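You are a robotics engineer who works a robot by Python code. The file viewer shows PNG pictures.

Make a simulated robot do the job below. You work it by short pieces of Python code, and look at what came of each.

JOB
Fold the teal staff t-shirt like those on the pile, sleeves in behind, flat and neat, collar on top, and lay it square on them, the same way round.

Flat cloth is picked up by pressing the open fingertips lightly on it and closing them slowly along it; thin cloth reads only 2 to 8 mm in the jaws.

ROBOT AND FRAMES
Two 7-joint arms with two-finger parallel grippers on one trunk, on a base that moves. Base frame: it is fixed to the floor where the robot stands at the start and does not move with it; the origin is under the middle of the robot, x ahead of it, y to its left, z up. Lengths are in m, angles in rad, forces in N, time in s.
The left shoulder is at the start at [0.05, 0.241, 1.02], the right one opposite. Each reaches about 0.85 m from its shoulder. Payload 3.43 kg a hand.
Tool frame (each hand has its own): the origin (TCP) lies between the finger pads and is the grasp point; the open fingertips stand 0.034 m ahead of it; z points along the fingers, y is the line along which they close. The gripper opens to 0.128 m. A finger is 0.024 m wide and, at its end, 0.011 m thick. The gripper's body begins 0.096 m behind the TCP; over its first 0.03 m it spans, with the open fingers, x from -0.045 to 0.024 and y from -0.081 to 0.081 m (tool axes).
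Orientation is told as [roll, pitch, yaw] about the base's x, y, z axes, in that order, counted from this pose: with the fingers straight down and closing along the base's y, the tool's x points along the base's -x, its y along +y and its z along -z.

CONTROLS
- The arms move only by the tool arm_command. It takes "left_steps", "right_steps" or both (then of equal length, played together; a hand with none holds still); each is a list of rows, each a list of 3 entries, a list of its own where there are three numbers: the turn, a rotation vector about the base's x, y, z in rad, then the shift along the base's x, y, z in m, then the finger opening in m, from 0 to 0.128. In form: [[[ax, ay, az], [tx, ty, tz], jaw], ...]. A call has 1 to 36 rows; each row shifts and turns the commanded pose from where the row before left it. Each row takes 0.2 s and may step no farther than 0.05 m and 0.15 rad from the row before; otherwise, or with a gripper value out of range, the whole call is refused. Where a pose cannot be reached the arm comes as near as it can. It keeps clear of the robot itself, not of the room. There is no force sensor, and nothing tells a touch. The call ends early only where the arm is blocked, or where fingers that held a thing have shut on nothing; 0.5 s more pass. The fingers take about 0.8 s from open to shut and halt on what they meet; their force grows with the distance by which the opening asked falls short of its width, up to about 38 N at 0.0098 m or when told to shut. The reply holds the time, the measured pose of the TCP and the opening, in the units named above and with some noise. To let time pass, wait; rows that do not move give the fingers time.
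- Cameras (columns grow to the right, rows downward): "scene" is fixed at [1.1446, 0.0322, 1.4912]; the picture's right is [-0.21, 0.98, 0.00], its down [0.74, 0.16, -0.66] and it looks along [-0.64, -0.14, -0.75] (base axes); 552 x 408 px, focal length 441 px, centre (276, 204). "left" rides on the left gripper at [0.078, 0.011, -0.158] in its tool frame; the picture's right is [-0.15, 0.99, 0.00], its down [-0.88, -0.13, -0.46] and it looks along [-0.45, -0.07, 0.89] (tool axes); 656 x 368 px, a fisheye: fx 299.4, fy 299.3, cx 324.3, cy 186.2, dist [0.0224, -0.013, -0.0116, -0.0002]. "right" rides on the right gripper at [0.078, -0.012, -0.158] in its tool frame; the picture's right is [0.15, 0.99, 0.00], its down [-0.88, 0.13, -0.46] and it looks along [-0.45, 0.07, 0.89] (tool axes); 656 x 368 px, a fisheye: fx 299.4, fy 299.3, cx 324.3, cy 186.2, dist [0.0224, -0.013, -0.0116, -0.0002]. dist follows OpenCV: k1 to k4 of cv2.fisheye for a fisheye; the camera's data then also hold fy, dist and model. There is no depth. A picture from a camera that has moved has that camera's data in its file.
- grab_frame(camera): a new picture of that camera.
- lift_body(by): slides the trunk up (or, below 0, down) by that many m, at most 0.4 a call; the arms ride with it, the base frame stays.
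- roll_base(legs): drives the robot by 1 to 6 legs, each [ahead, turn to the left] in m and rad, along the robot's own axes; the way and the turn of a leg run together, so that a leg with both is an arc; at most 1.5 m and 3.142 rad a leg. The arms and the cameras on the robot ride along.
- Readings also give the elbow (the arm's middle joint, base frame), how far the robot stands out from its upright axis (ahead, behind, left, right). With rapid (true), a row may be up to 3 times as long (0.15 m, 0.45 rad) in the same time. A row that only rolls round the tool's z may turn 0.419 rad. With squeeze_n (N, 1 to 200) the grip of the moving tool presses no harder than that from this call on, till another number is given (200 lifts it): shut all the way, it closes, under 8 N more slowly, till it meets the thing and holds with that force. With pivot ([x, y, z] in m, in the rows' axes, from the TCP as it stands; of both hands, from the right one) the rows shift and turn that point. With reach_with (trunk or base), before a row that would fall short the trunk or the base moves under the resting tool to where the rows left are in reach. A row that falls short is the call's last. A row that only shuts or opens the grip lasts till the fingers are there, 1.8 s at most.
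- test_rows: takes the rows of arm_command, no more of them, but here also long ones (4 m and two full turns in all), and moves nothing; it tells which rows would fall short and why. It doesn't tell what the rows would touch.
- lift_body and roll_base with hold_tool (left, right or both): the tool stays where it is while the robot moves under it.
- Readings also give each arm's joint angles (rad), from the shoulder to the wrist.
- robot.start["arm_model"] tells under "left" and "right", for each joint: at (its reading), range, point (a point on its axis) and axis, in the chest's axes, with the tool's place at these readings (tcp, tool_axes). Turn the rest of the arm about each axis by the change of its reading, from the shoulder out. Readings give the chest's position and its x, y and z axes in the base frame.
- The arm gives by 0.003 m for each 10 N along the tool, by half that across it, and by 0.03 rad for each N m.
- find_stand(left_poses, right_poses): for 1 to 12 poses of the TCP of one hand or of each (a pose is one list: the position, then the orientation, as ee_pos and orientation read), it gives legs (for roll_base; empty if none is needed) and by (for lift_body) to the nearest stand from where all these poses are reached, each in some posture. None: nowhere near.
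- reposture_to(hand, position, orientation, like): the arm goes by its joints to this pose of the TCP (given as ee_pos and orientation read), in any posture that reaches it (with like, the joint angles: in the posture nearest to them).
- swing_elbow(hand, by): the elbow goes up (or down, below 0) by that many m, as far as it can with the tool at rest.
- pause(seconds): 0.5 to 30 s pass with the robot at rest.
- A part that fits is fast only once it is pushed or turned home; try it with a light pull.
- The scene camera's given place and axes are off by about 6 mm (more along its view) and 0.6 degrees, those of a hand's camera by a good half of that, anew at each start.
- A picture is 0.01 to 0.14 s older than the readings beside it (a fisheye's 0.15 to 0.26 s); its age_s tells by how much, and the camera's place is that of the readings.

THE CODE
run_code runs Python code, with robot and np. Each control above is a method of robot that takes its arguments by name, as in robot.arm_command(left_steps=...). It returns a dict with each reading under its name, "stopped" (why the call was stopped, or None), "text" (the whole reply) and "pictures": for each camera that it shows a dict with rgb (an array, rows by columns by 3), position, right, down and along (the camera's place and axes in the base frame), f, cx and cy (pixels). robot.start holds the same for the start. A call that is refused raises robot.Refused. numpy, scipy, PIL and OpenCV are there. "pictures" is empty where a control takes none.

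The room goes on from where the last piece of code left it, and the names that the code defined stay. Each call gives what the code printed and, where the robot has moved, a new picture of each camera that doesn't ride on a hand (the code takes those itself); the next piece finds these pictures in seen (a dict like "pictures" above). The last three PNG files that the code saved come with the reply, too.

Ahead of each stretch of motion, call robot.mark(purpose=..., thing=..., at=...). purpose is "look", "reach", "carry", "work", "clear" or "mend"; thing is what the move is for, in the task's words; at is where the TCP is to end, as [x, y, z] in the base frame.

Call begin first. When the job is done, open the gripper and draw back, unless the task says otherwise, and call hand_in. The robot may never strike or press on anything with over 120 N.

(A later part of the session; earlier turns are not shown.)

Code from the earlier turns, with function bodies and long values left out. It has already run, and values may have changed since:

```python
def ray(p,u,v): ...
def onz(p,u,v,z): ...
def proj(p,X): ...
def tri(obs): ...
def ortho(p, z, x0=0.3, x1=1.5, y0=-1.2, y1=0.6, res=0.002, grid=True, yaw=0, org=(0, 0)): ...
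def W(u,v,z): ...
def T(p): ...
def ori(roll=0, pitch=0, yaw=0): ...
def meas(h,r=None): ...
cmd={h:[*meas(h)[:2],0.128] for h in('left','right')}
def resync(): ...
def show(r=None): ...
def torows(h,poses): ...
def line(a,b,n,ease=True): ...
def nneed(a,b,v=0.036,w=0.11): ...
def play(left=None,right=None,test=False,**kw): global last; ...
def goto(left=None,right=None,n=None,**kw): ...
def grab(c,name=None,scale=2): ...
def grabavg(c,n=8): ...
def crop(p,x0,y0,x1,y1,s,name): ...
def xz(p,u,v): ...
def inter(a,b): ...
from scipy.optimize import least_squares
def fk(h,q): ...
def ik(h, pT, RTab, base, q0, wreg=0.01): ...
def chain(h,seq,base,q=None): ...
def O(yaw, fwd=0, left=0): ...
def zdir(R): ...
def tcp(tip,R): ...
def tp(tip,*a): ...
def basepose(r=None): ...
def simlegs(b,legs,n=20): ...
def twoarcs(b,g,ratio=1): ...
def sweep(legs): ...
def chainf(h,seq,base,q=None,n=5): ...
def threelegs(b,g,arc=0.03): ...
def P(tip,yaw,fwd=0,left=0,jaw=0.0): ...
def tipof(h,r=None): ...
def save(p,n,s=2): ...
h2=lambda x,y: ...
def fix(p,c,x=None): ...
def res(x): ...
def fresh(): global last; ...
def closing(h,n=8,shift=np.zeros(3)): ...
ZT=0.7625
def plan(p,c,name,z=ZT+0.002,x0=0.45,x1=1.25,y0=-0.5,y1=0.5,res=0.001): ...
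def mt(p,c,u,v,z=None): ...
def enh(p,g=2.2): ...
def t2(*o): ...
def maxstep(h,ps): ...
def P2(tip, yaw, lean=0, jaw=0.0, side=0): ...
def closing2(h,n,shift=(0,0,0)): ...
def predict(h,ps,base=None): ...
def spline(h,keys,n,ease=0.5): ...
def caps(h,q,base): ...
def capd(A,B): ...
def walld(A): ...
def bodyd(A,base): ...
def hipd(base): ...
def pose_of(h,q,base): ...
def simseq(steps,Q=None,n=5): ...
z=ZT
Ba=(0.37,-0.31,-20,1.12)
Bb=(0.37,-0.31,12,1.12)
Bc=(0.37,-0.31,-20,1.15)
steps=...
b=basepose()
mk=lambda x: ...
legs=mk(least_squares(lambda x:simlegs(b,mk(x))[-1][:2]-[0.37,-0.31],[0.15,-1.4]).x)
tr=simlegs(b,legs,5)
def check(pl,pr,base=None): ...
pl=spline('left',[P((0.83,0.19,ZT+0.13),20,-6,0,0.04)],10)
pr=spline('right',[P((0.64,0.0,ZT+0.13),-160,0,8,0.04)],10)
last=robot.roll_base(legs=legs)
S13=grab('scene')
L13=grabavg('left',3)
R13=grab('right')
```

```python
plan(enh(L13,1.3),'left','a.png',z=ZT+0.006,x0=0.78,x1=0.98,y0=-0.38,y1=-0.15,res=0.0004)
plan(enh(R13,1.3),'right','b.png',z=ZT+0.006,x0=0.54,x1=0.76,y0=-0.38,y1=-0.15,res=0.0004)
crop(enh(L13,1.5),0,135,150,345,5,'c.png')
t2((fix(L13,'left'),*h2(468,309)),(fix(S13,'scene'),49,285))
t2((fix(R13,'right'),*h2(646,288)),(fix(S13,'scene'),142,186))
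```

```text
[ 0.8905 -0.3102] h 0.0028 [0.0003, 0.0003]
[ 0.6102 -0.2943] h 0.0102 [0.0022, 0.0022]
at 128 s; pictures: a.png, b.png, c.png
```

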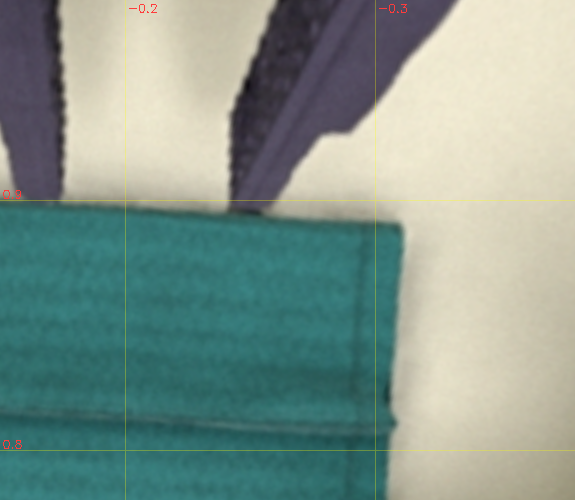

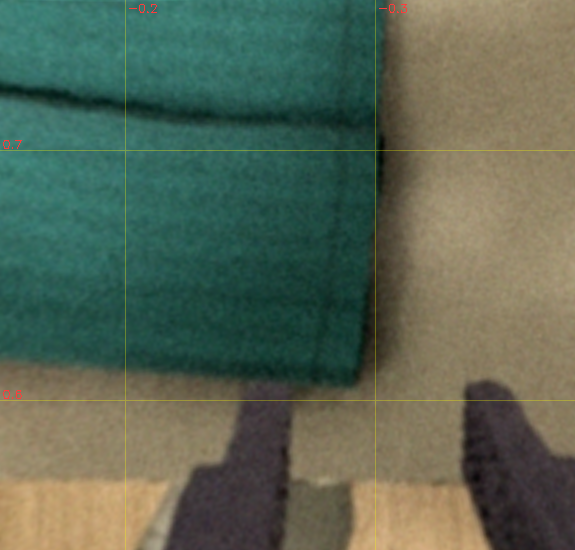

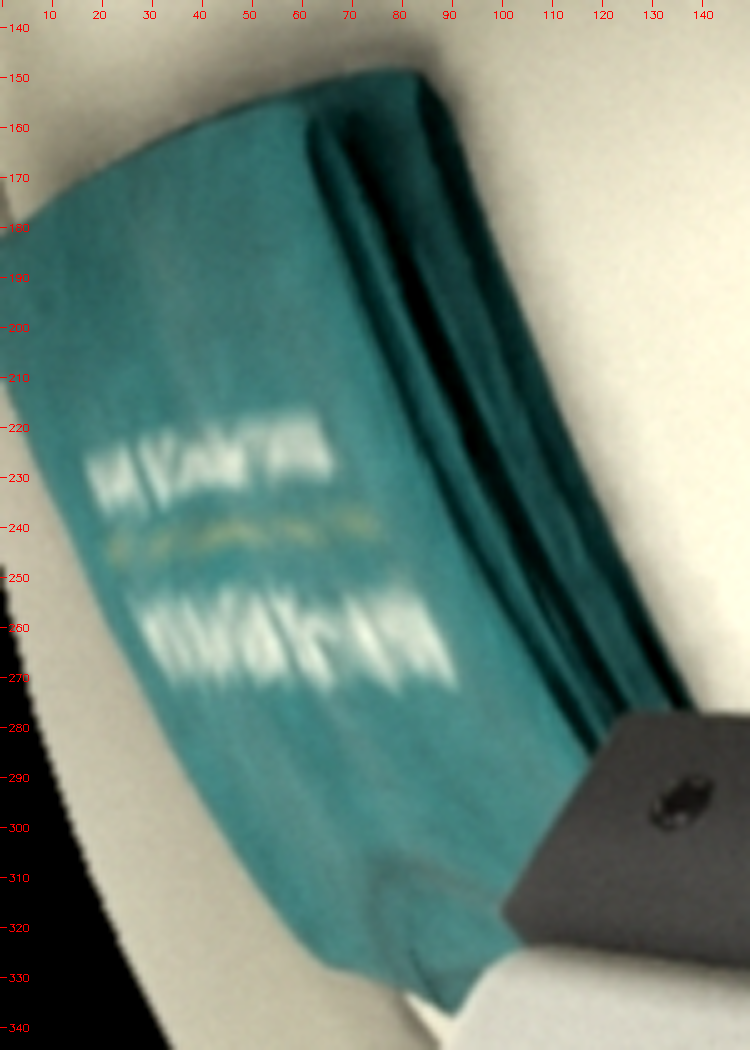

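```python
gl=P2((0.863,-0.2785,ZT+0.002),-3,-6,0.045);gr=P2((0.638,-0.2655,ZT+0.001),-183,0,0.045)
pl=spline('left',[P2((0.864,-0.272,ZT+0.04),-3,-6,0.045)],5);pl+=line(pl[-1],gl,4)
pr=spline('right',[P2((0.638,-0.270,ZT+0.04),-183,0,0.045)],5);pr+=line(pr[-1],gr,4)
if check(pl,pr):
    robot.mark(purpose='reach',thing='hem corners of the teal staff t-shirt',at=gl[0].tolist())
    play(pl,pr);show()
    ez=[meas(h)[0][2]-cmd[h][0][2] for h in cmd];print(ez)
    if min(ez)>0.0012:
        robot.mark(purpose='work',thing='pinch the hem corners of the teal staff t-shirt',at=cmd['left'][0].tolist())
        play(closing2('left',8),closing2('right',8));show()
    save(enh(grab('left'),1.4),'a.png');save(enh(grab('right'),1.6),'b.png')
```

```text
err 0.000 arms 0.027 wall 0.213 (row 0) body 0.035 qL [ 1.75  0.7  -2.1   1.68 -1.36  1.19 -1.94] qR [ 1.73 -0.36 -1.94  1.69 -1.46  1.13  1.67] elR [ 0.63 -0.54  1.16]
every row is in reach
left T [ 0.8665 -0.2784  0.8   ] rpy [ 0.   5.8 -2.8] gap 0.0454 err [-0.      0.0003  0.0017] elbow [ 0.79 -0.02  1.15] q [1.754, 0.7, -2.098, 1.677, -1.361, 1.189, -1.943]
right T [ 0.6385 -0.265   0.7997] rpy [  0.    0.  176.9] gap 0.0451 err [0.0006 0.0004 0.0022] elbow [ 0.63 -0.55  1.12] q [1.59, -0.312, -1.847, 1.682, -1.583, 1.288, 1.677]
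base [ 0.365 -0.311] -21.5 chest [0.2936, -0.3794, 1.1189] out [0.53, 0.28, 0.5, 0.3] clock 131.0 stopped None
[np.float64(0.0016862555574788107), np.float64(0.0021999999999999797)]
left T [ 0.8664 -0.2792  0.8001] rpy [-0.1  5.9 -3. ] gap 0.0079 err [-0.0002 -0.0005  0.0018] elbow [ 0.79 -0.02  1.15] q [1.752, 0.698, -2.094, 1.676, -1.36, 1.19, -1.95]
right T [ 0.638  -0.2646  0.7991] rpy [-1.00e-01  3.00e-01  1.77e+02] gap 0.0036 err [0.0002 0.0009 0.0016] elbow [ 0.63 -0.55  1.12] q [1.592, -0.314, -1.848, 1.686, -1.588, 1.285, 1.684]
base [ 0.365 -0.311] -21.5 chest [0.2934, -0.3795, 1.1188] out [0.53, 0.28, 0.5, 0.3] clock 139.3 stopped None
at 139 s; pictures: scene, a.png, b.png
```

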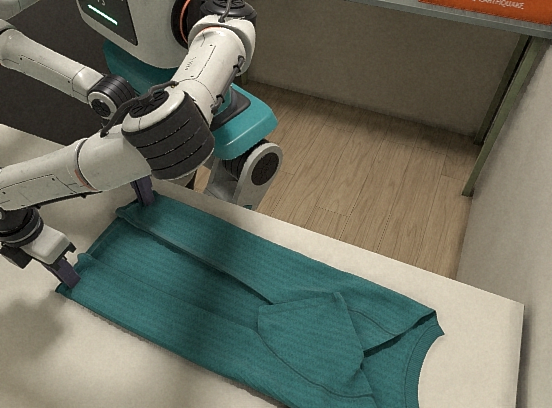

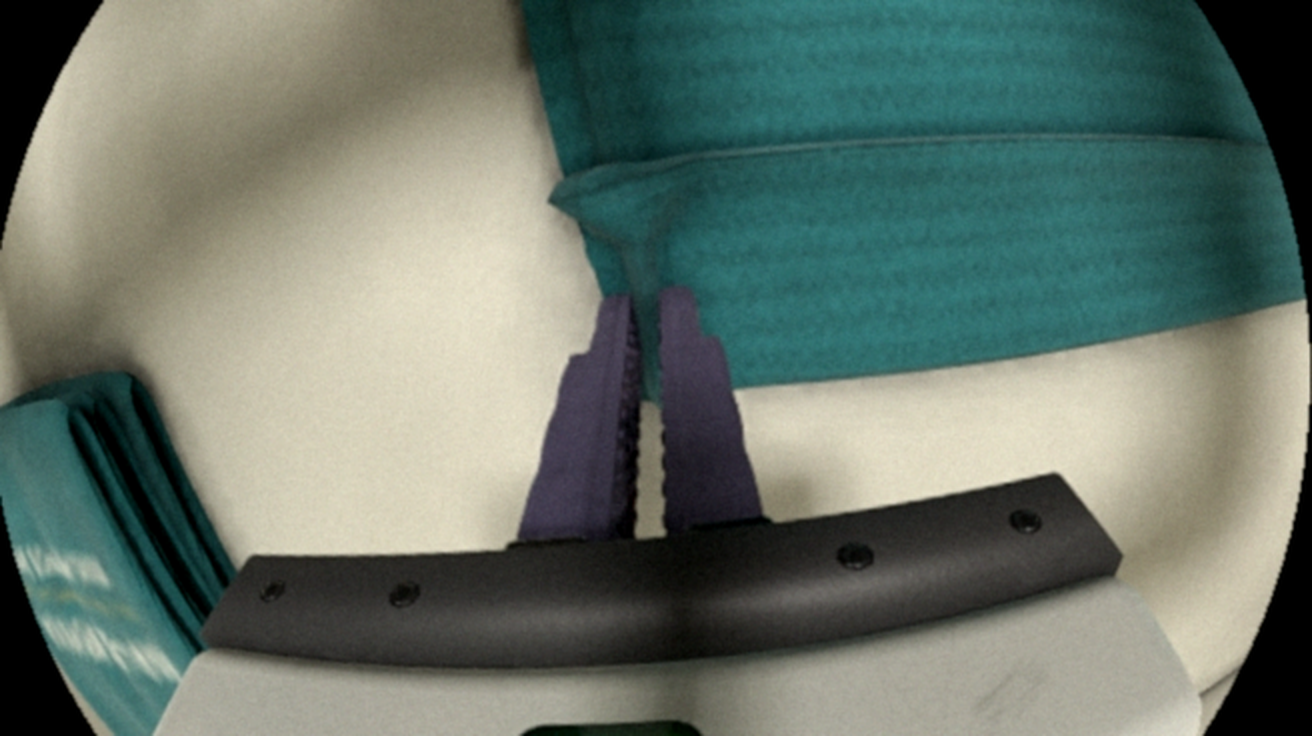

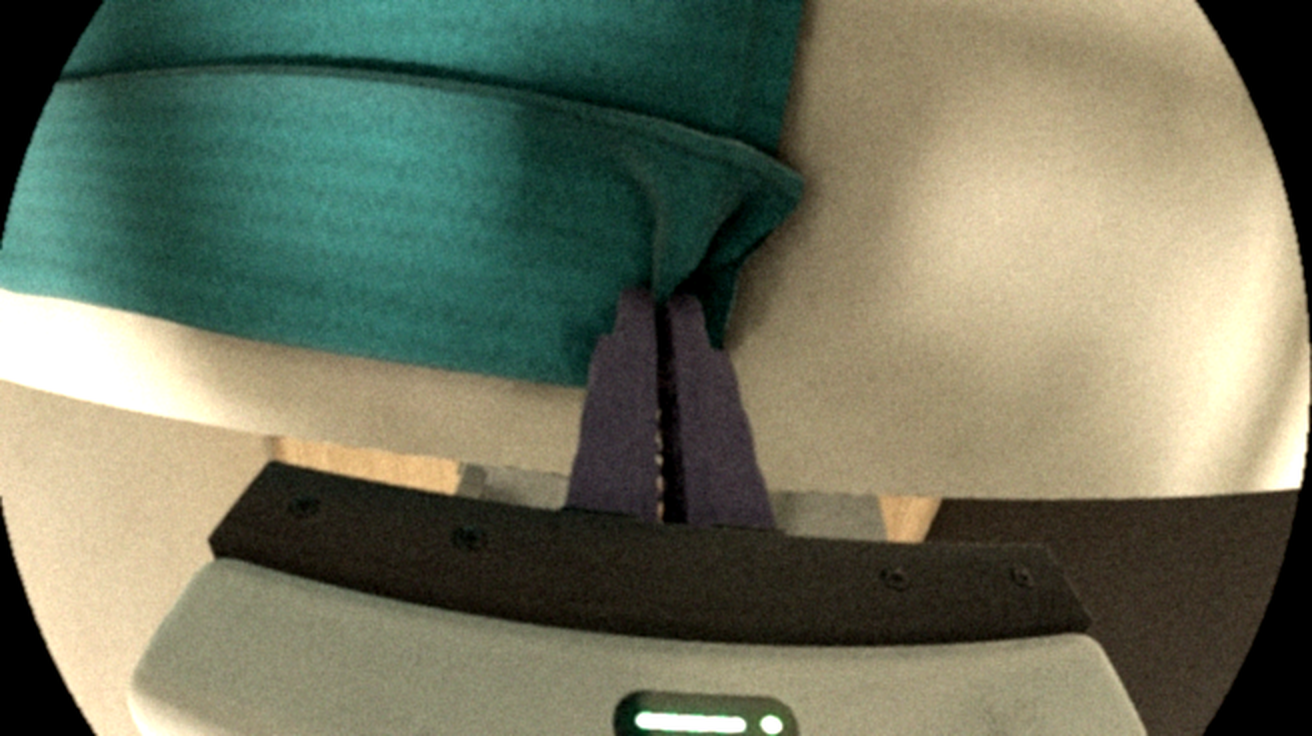

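```python
R14=grabavg('right',2);S14=seen['scene']
crop(enh(R14,2.4),270,50,430,210,6,'a.png');plan(enh(R14,2.0),'right','b.png',z=ZT+0.003,x0=0.56,x1=0.78,y0=-0.36,y1=-0.15,res=0.0003)
crop(enh(S14,2.0),90,160,200,260,8,'c.png')
```

```text
at 139 s; pictures: a.png, b.png, c.png
```

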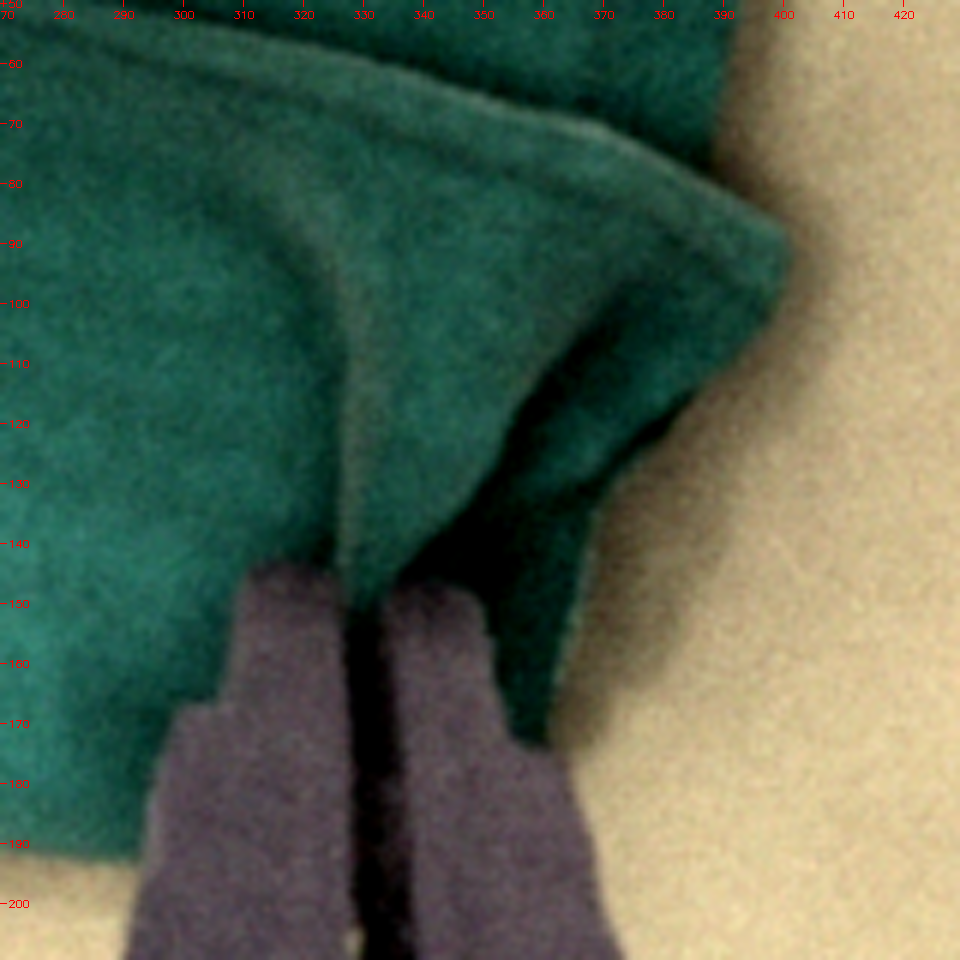

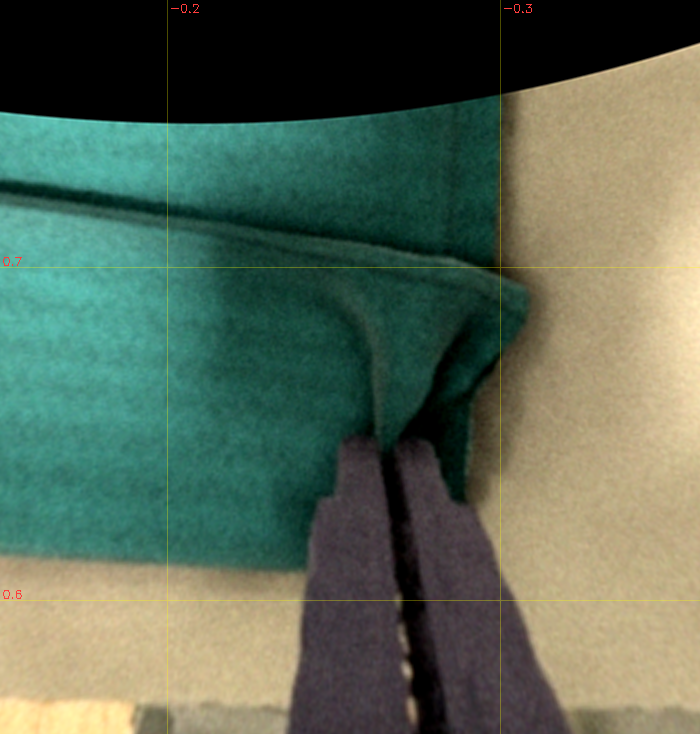

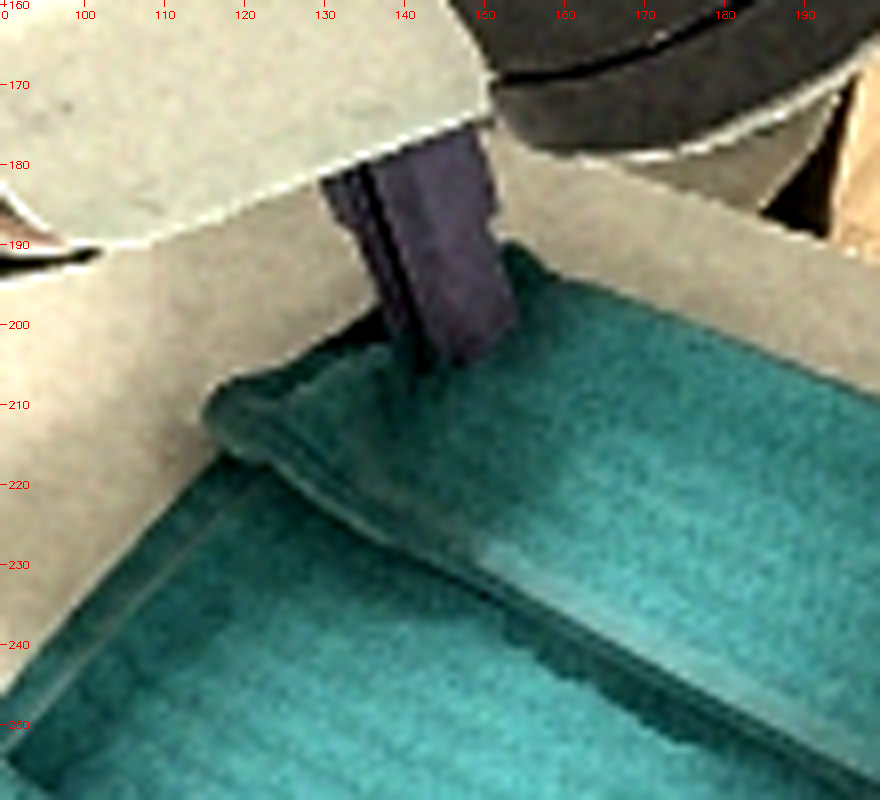

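```python
pl=spline('left',[P2((0.863,-0.34,ZT+0.04),-3,-6),P2((0.863,-0.44,ZT+0.10),-3,-6)],8)
pr=spline('right',[P2((0.638,-0.327,ZT+0.04),-183,0),P2((0.638,-0.43,ZT+0.10),-183,0)],8)
if check(pl,pr):
    robot.mark(purpose='work',thing='lift the hem of the teal staff t-shirt',at=pl[-1][0].tolist())
    play(pl,pr);show()
    S15=grab('scene');save(S15,'c.png');save(enh(grab('left'),1.4),'a.png');save(enh(grab('right'),1.6),'b.png')
```

```text
err 0.000 arms 0.027 wall 0.088 (row 7) body 0.041 qL [ 1.85  0.23 -1.99  1.26 -1.1   1.37 -1.92] qR [ 1.81  0.26 -1.73  2.1  -1.41  1.37  1.48] elR [ 0.58 -0.72  1.19]
every row is in reach
left T [ 0.8657 -0.4401  0.8962] rpy [-0.2  6.  -3.1] gap 0.0079 err [-0.0008  0.0002 -0.0001] elbow [ 0.8  -0.16  1.18] q [1.801, 0.25, -1.911, 1.264, -1.166, 1.405, -1.897]
right T [ 0.6376 -0.4301  0.8968] rpy [  0.    0.  177.1] gap 0.0034 err [-0.0004  0.      0.0003] elbow [ 0.58 -0.72  1.18] q [1.785, 0.264, -1.71, 2.101, -1.431, 1.396, 1.491]
base [ 0.365 -0.311] -21.5 chest [0.294, -0.3795, 1.1202] out [0.59, 0.28, 0.37, 0.36] clock 141.4 stopped None
at 142 s; pictures: scene, c.png, a.png, b.png
```

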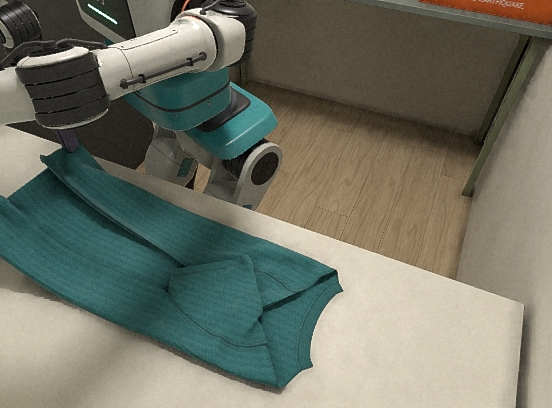

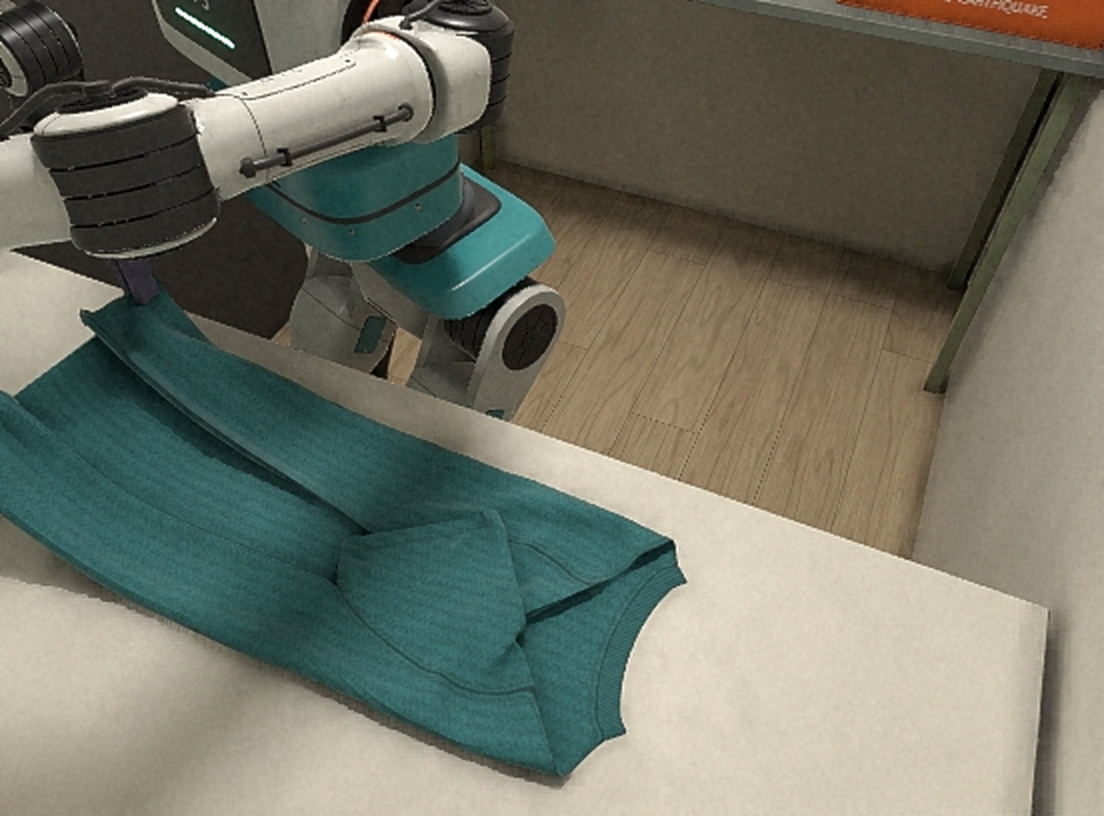

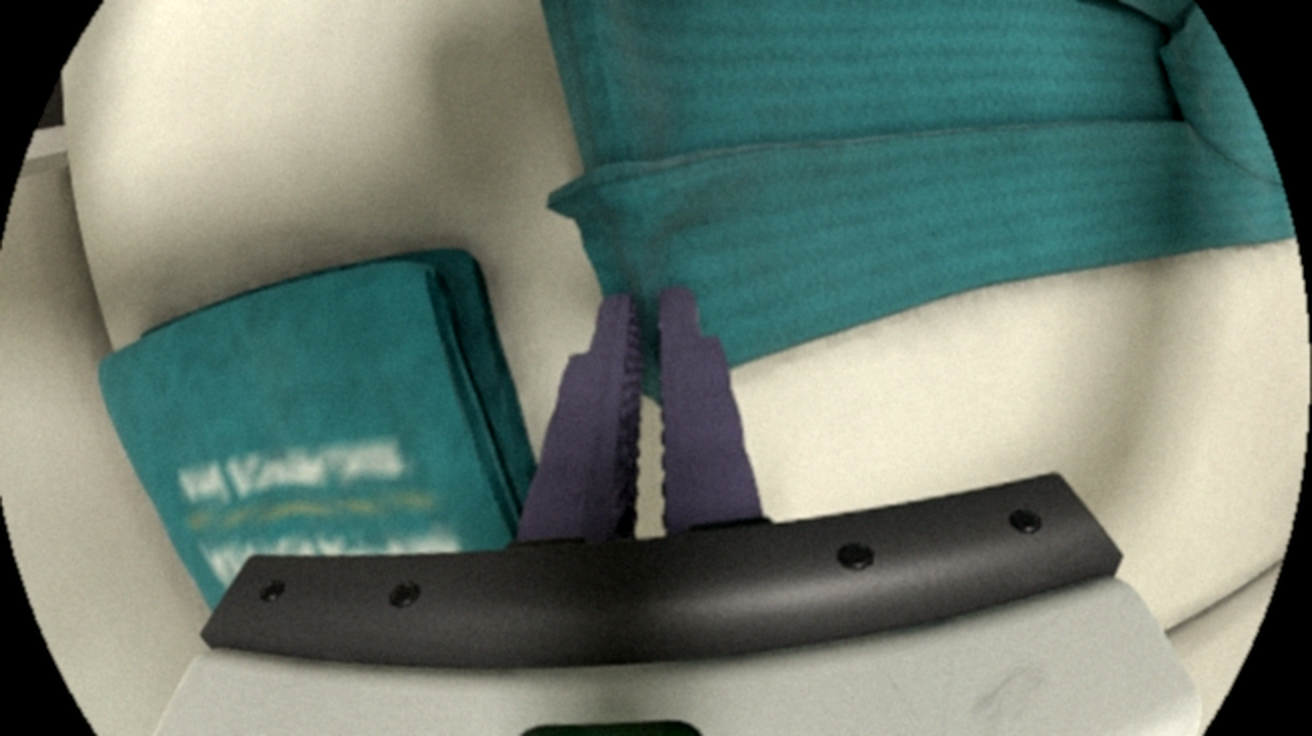

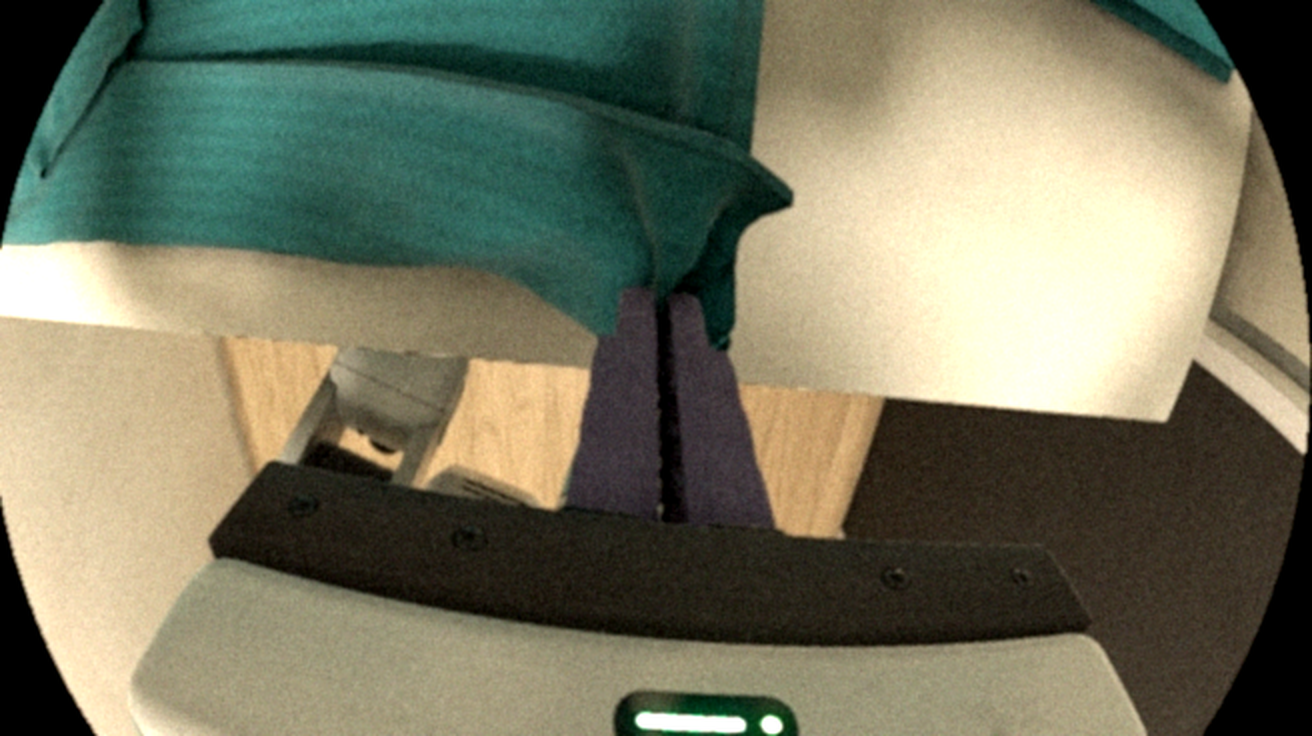

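```python
L15=grab('left')
print(mt(S15,'scene',343,291),mt(S15,'scene',313,366))
pl=spline('left',[P((0.864,-0.50,ZT+0.195),-3,-6,-7),P((0.865,-0.535,ZT+0.295),-3,-5,-15)],8)
pr=spline('right',[P((0.638,-0.492,ZT+0.195),-183,0,-5),P((0.639,-0.528,ZT+0.295),-183,0,-10)],8)
if check(pl,pr):
    robot.mark(purpose='work',thing='lift the hem of the teal staff t-shirt',at=pl[-1][0].tolist())
    play(pl,pr);show()
    S16=grab('scene');L16=grab('left');save(S16,'c.png');save(enh(L16,1.4),'a.png');plan(enh(S16,1.4),'scene','b.png',z=ZT+0.008,x0=0.55,x1=1.0,y0=-0.56,y1=0.22,res=0.0007)
```

```text
[0.6807 0.1973 0.7645] [0.8339 0.1958 0.7645]
err 0.000 arms 0.027 wall 0.068 (row 2) body 0.090 qL [ 1.98  0.1  -1.63  0.91 -1.07  1.59 -1.97] qR [ 2.23  0.44 -1.59  1.92 -0.99  1.77  1.16] elR [ 0.49 -0.74  1.3 ]
every row is in reach
left T [ 0.8676 -0.5263  1.0899] rpy [-15.3   4.   -4. ] gap 0.0077 err [-0.0003  0.     -0.0003] elbow [ 0.76 -0.2   1.25] q [2.005, 0.093, -1.688, 0.908, -1.007, 1.562, -1.984]
right T [ 0.6395 -0.5223  1.0912] rpy [  9.9   0.4 177.2] gap 0.0034 err [ 0.0004 -0.0003  0.0002] elbow [ 0.5  -0.75  1.29] q [2.218, 0.438, -1.566, 1.916, -0.998, 1.789, 1.169]
base [ 0.365 -0.311] -21.5 chest [0.294, -0.3796, 1.1193] out [0.59, 0.28, 0.32, 0.41] clock 144.2 stopped None
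at 145 s; pictures: scene, c.png, a.png, b.png
```

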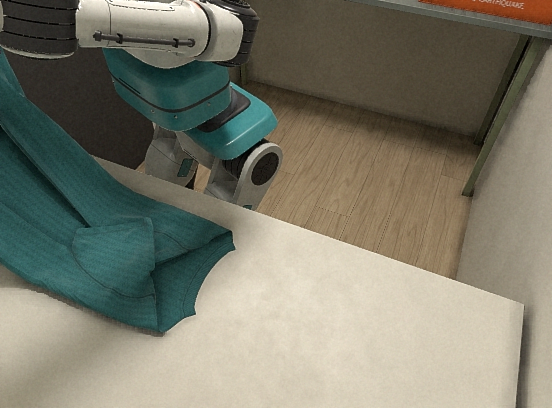

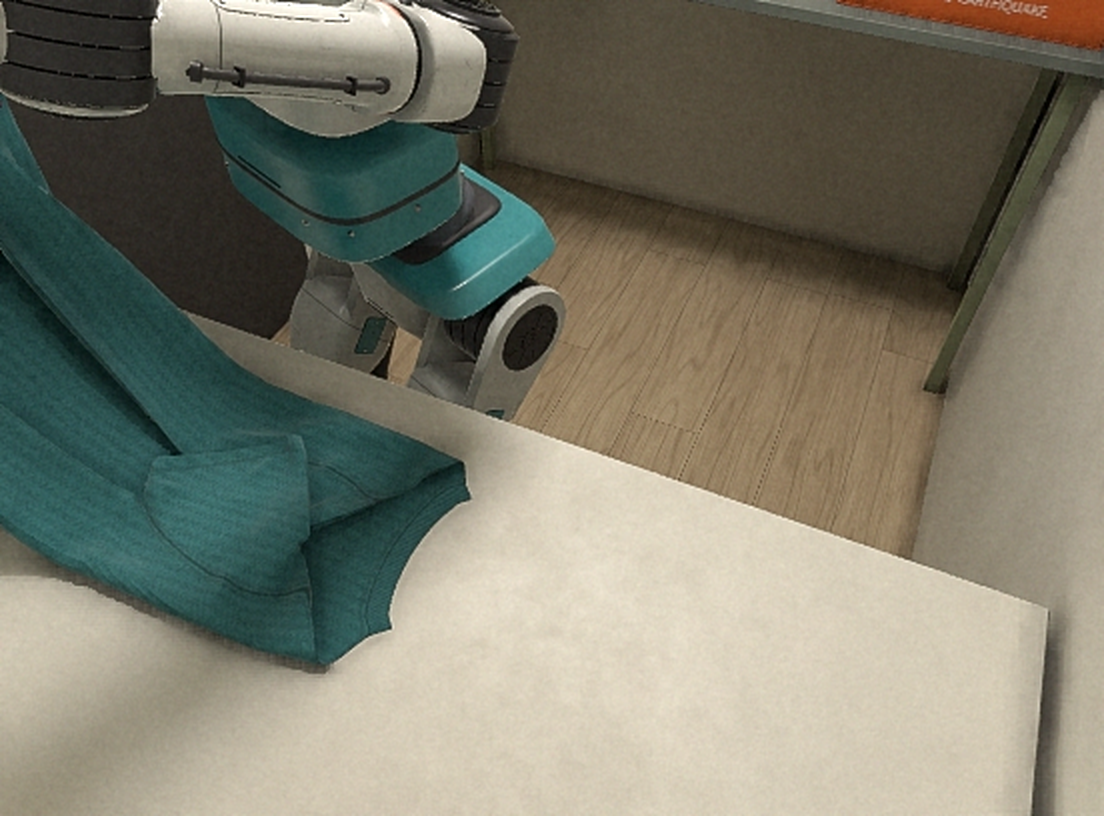

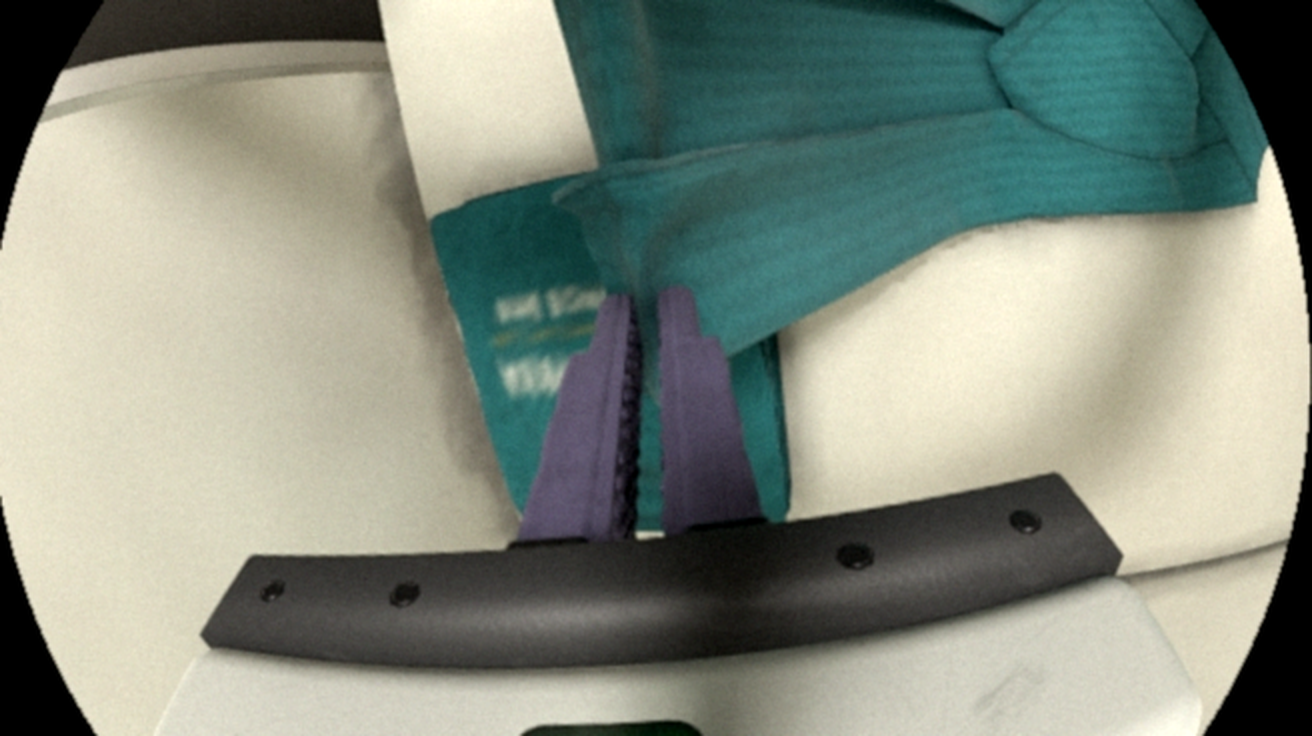

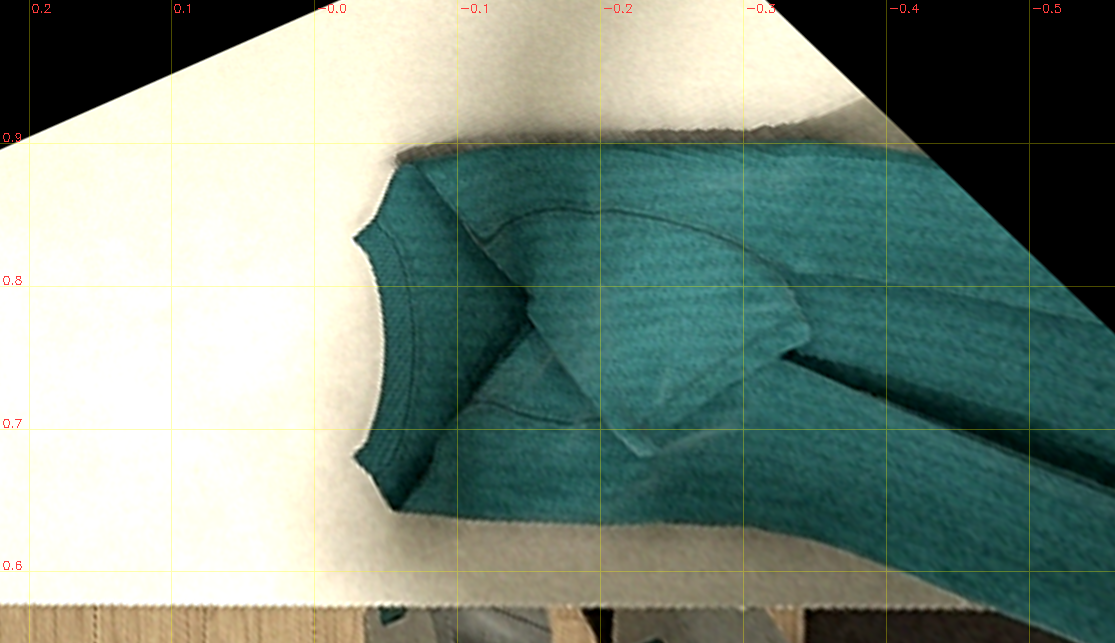

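```python
pl=spline('left',[P((0.872,-0.45,ZT+0.30),-2,-5,-20),P((0.877,-0.365,ZT+0.29),0,-4,-25)],7)
pr=spline('right',[P((0.646,-0.447,ZT+0.30),-182,0,-10),P((0.651,-0.365,ZT+0.29),-180,0,-10)],7)
if check(pl,pr):
    robot.mark(purpose='work',thing='fold the teal staff t-shirt in half',at=pl[-1][0].tolist())
    play(pl,pr);show()
    last=robot.roll_base(legs=[[0.0,float(np.radians(13-basepose()[2]))]],hold_tool='both');show();print(last['stopped']);resync()
    S17=grab('scene');save(S17,'c.png');save(enh(grab('left'),1.4),'a.png');save(enh(grab('right'),1.6),'b.png')
```

```text
err 0.000 arms 0.028 wall 0.096 (row 0) body 0.062 qL [ 2.04  0.79 -1.68  1.58 -1.01  1.42 -1.96] qR [ 2.27 -0.06 -1.53  1.62 -0.92  1.7   1.3 ] elR [ 0.56 -0.6   1.32]
every row is in reach
left T [ 0.8787 -0.3504  1.084 ] rpy [-25.2   3.6  -1.7] gap 0.0074 err [-0.0006  0.0004  0.0008] elbow [0.77 0.01 1.22] q [2.049, 0.787, -1.681, 1.574, -1.0, 1.417, -1.972]
right T [ 0.651  -0.3586  1.0862] rpy [1.01e+01 1.00e-01 1.80e+02] gap 0.0034 err [0.0001 0.0005 0.0002] elbow [ 0.56 -0.6   1.31] q [2.25, -0.066, -1.513, 1.611, -0.939, 1.719, 1.318]
base [ 0.365 -0.311] -21.5 chest [0.2939, -0.3795, 1.1183] out [0.53, 0.28, 0.51, 0.3] clock 147.4 stopped None
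left T [ 0.8791 -0.3523  1.0837] rpy [-25.1   3.8  -1.7] gap 0.0074 err [-0.0006 -0.0016  0.0005] elbow [ 0.65 -0.1   1.22] q [1.913, -0.246, -1.538, 0.581, -0.948, 1.604, -2.466]
right T [ 0.6508 -0.3598  1.086 ] rpy [ 1.01e+01 -1.00e-01  1.80e+02] gap 0.0034 err [-0.0003 -0.0006  0.    ] elbow [ 0.7  -0.62  1.32] q [2.342, 0.492, -1.627, 2.063, -0.789, 1.707, 1.766]
base [ 0.363 -0.314] 13.0 chest [0.2939, -0.3796, 1.1194] out [0.58, 0.28, 0.3, 0.43] clock 153.2 stopped None
None
at 154 s; pictures: scene, c.png, a.png, b.png
```

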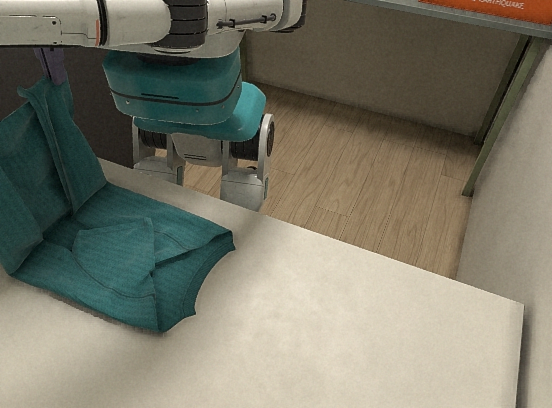

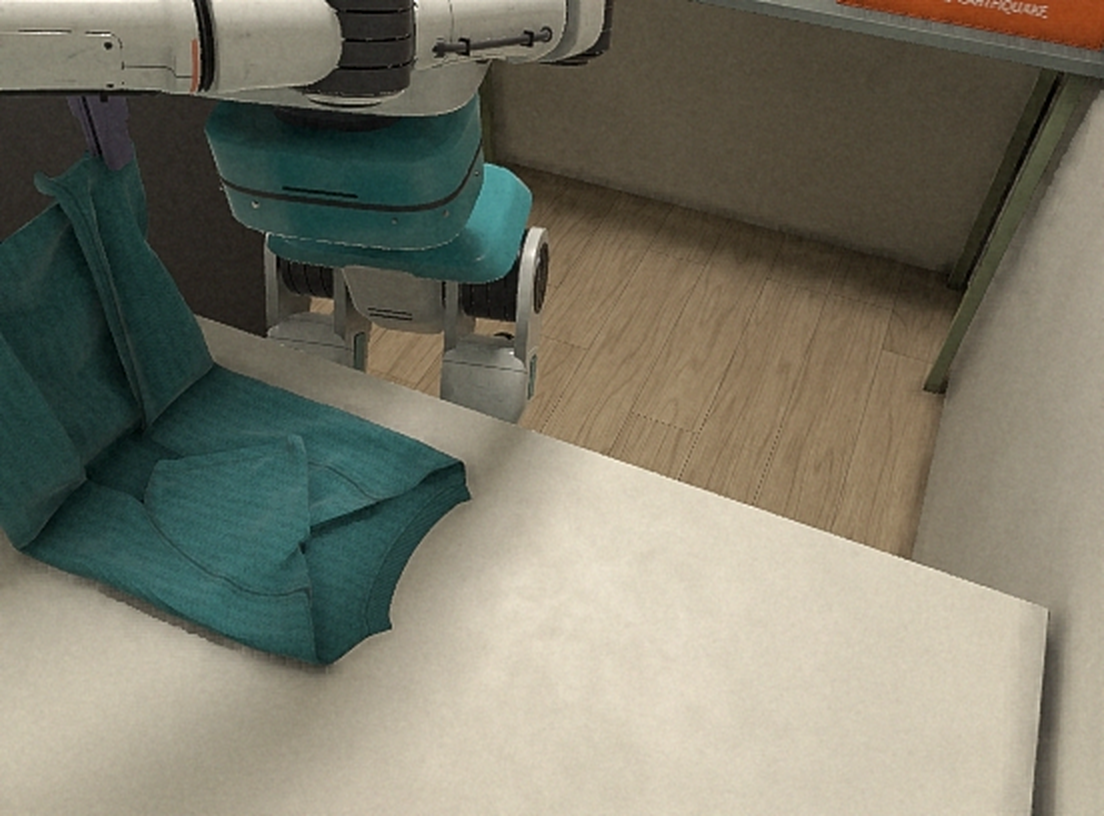

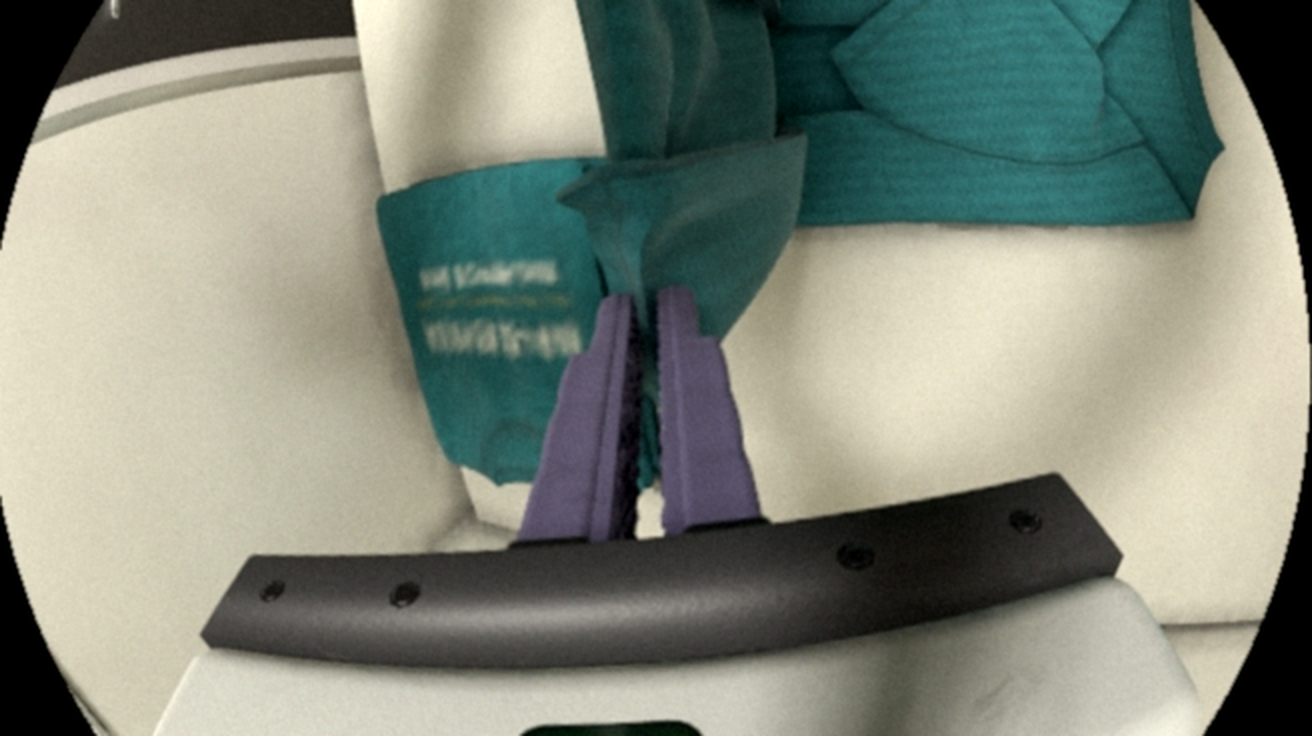

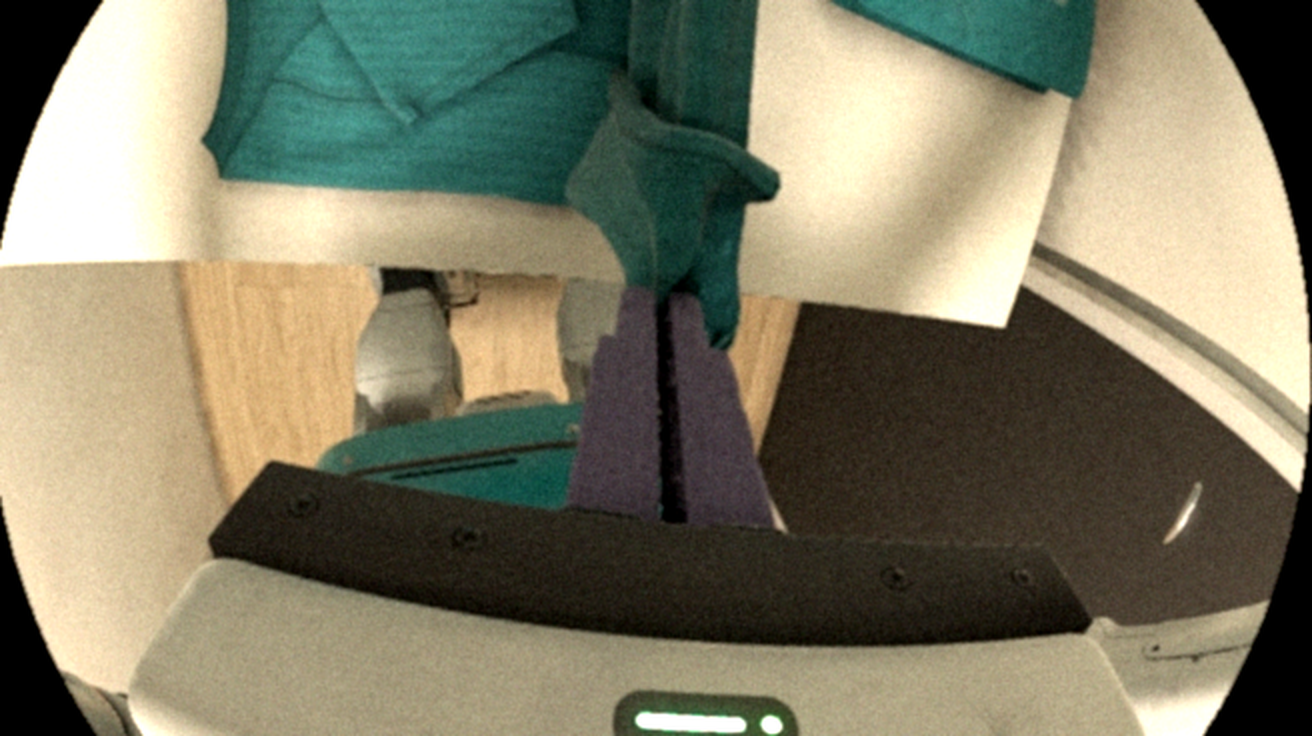

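```python
R17=grab('right');L17=grab('left')
pl=spline('left',[P((0.878,-0.28,ZT+0.235),0,-3,-31),P((0.878,-0.195,ZT+0.15),0,-2,-37),P((0.878,-0.122,ZT+0.055),0,0,-42)],14)
pr=spline('right',[P((0.652,-0.28,ZT+0.235),-180,0,-13),P((0.652,-0.195,ZT+0.15),-180,0,-14),P((0.652,-0.122,ZT+0.055),-180,0,-12)],14)
if check(pl,pr):
    robot.mark(purpose='work',thing='fold the teal staff t-shirt in half',at=pl[-1][0].tolist())
    play(pl,pr);show()
    S18=grab('scene');L18=grab('left');R18=grab('right');save(S18,'c.png');save(enh(L18,1.4),'a.png');save(enh(R18,1.6),'b.png')
```

```text
err 0.000 arms 0.038 wall 0.205 (row 0) body 0.072 qL [ 1.3   0.53 -1.41  1.07 -1.06  1.3  -2.97] qR [ 1.72 -0.36 -1.84  1.31 -1.28  1.5   1.83] elR [ 0.71 -0.35  1.16]
right hand would fall short: row 14 (row 14: the arm would meet the robot's body; short by 0.014 m and 0.0 rad; no clear posture reaches the last pose from here; it does with the tool turned by [0.262, -0.052, 0.0] rad about the base axes; with reach_with the robot looks for a place from which the rows are in reach)
at 154 s; pictures: scene
```

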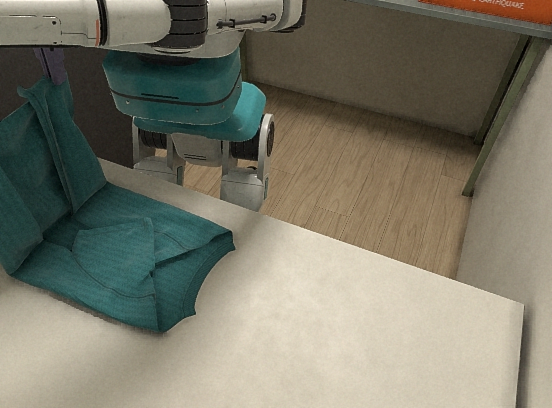

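```python
pl=spline('left',[P((0.878,-0.28,ZT+0.235),0,-3,-30),P((0.878,-0.195,ZT+0.15),0,-2,-35),P((0.878,-0.122,ZT+0.055),0,0,-38)],14)
pr=spline('right',[P((0.652,-0.28,ZT+0.235),-180,0,-10),P((0.652,-0.195,ZT+0.15),-180,0,-8),P((0.652,-0.122,ZT+0.055),-180,0,-3)],14)
ext=check(pl+[P((0.878,-0.105,ZT+0.035),0,0,-38)],pr+[P((0.652,-0.105,ZT+0.035),-180,0,0)])
if ext:
    robot.mark(purpose='work',thing='fold the teal staff t-shirt in half',at=pl[-1][0].tolist())
    play(pl,pr);show()
    S18=grab('scene');L18=grab('left');R18=grab('right');save(S18,'c.png');save(enh(L18,1.4),'a.png');save(enh(R18,1.6),'b.png')
```

```text
err 0.000 arms 0.039 wall 0.202 (row 0) body 0.072 qL [ 1.29  0.53 -1.41  1.06 -1.14  1.31 -2.97] qR [ 1.75 -0.26 -1.9   1.5  -1.35  1.22  1.91] elR [ 0.73 -0.38  1.17]
every row is in reach
left T [ 0.8784 -0.1013  0.8442] rpy [-37.9  -0.1  -0.1] gap 0.0072 err [ 0.0004 -0.0004 -0.0001] elbow [0.59 0.13 1.07] q [1.396, 0.529, -1.55, 1.117, -1.026, 1.248, -2.93]
right T [ 0.6514 -0.1202  0.8506] rpy [  3.    0.  179.9] gap 0.0034 err [-0.0006  0.0002 -0.0009] elbow [ 0.72 -0.38  1.2 ] q [1.885, -0.264, -1.943, 1.531, -1.199, 1.201, 1.881]
base [ 0.363 -0.314] 13.1 chest [0.2939, -0.3797, 1.1179] out [0.63, 0.28, 0.44, 0.3] clock 157.0 stopped None
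at 157 s; pictures: scene, c.png, a.png, b.png
```

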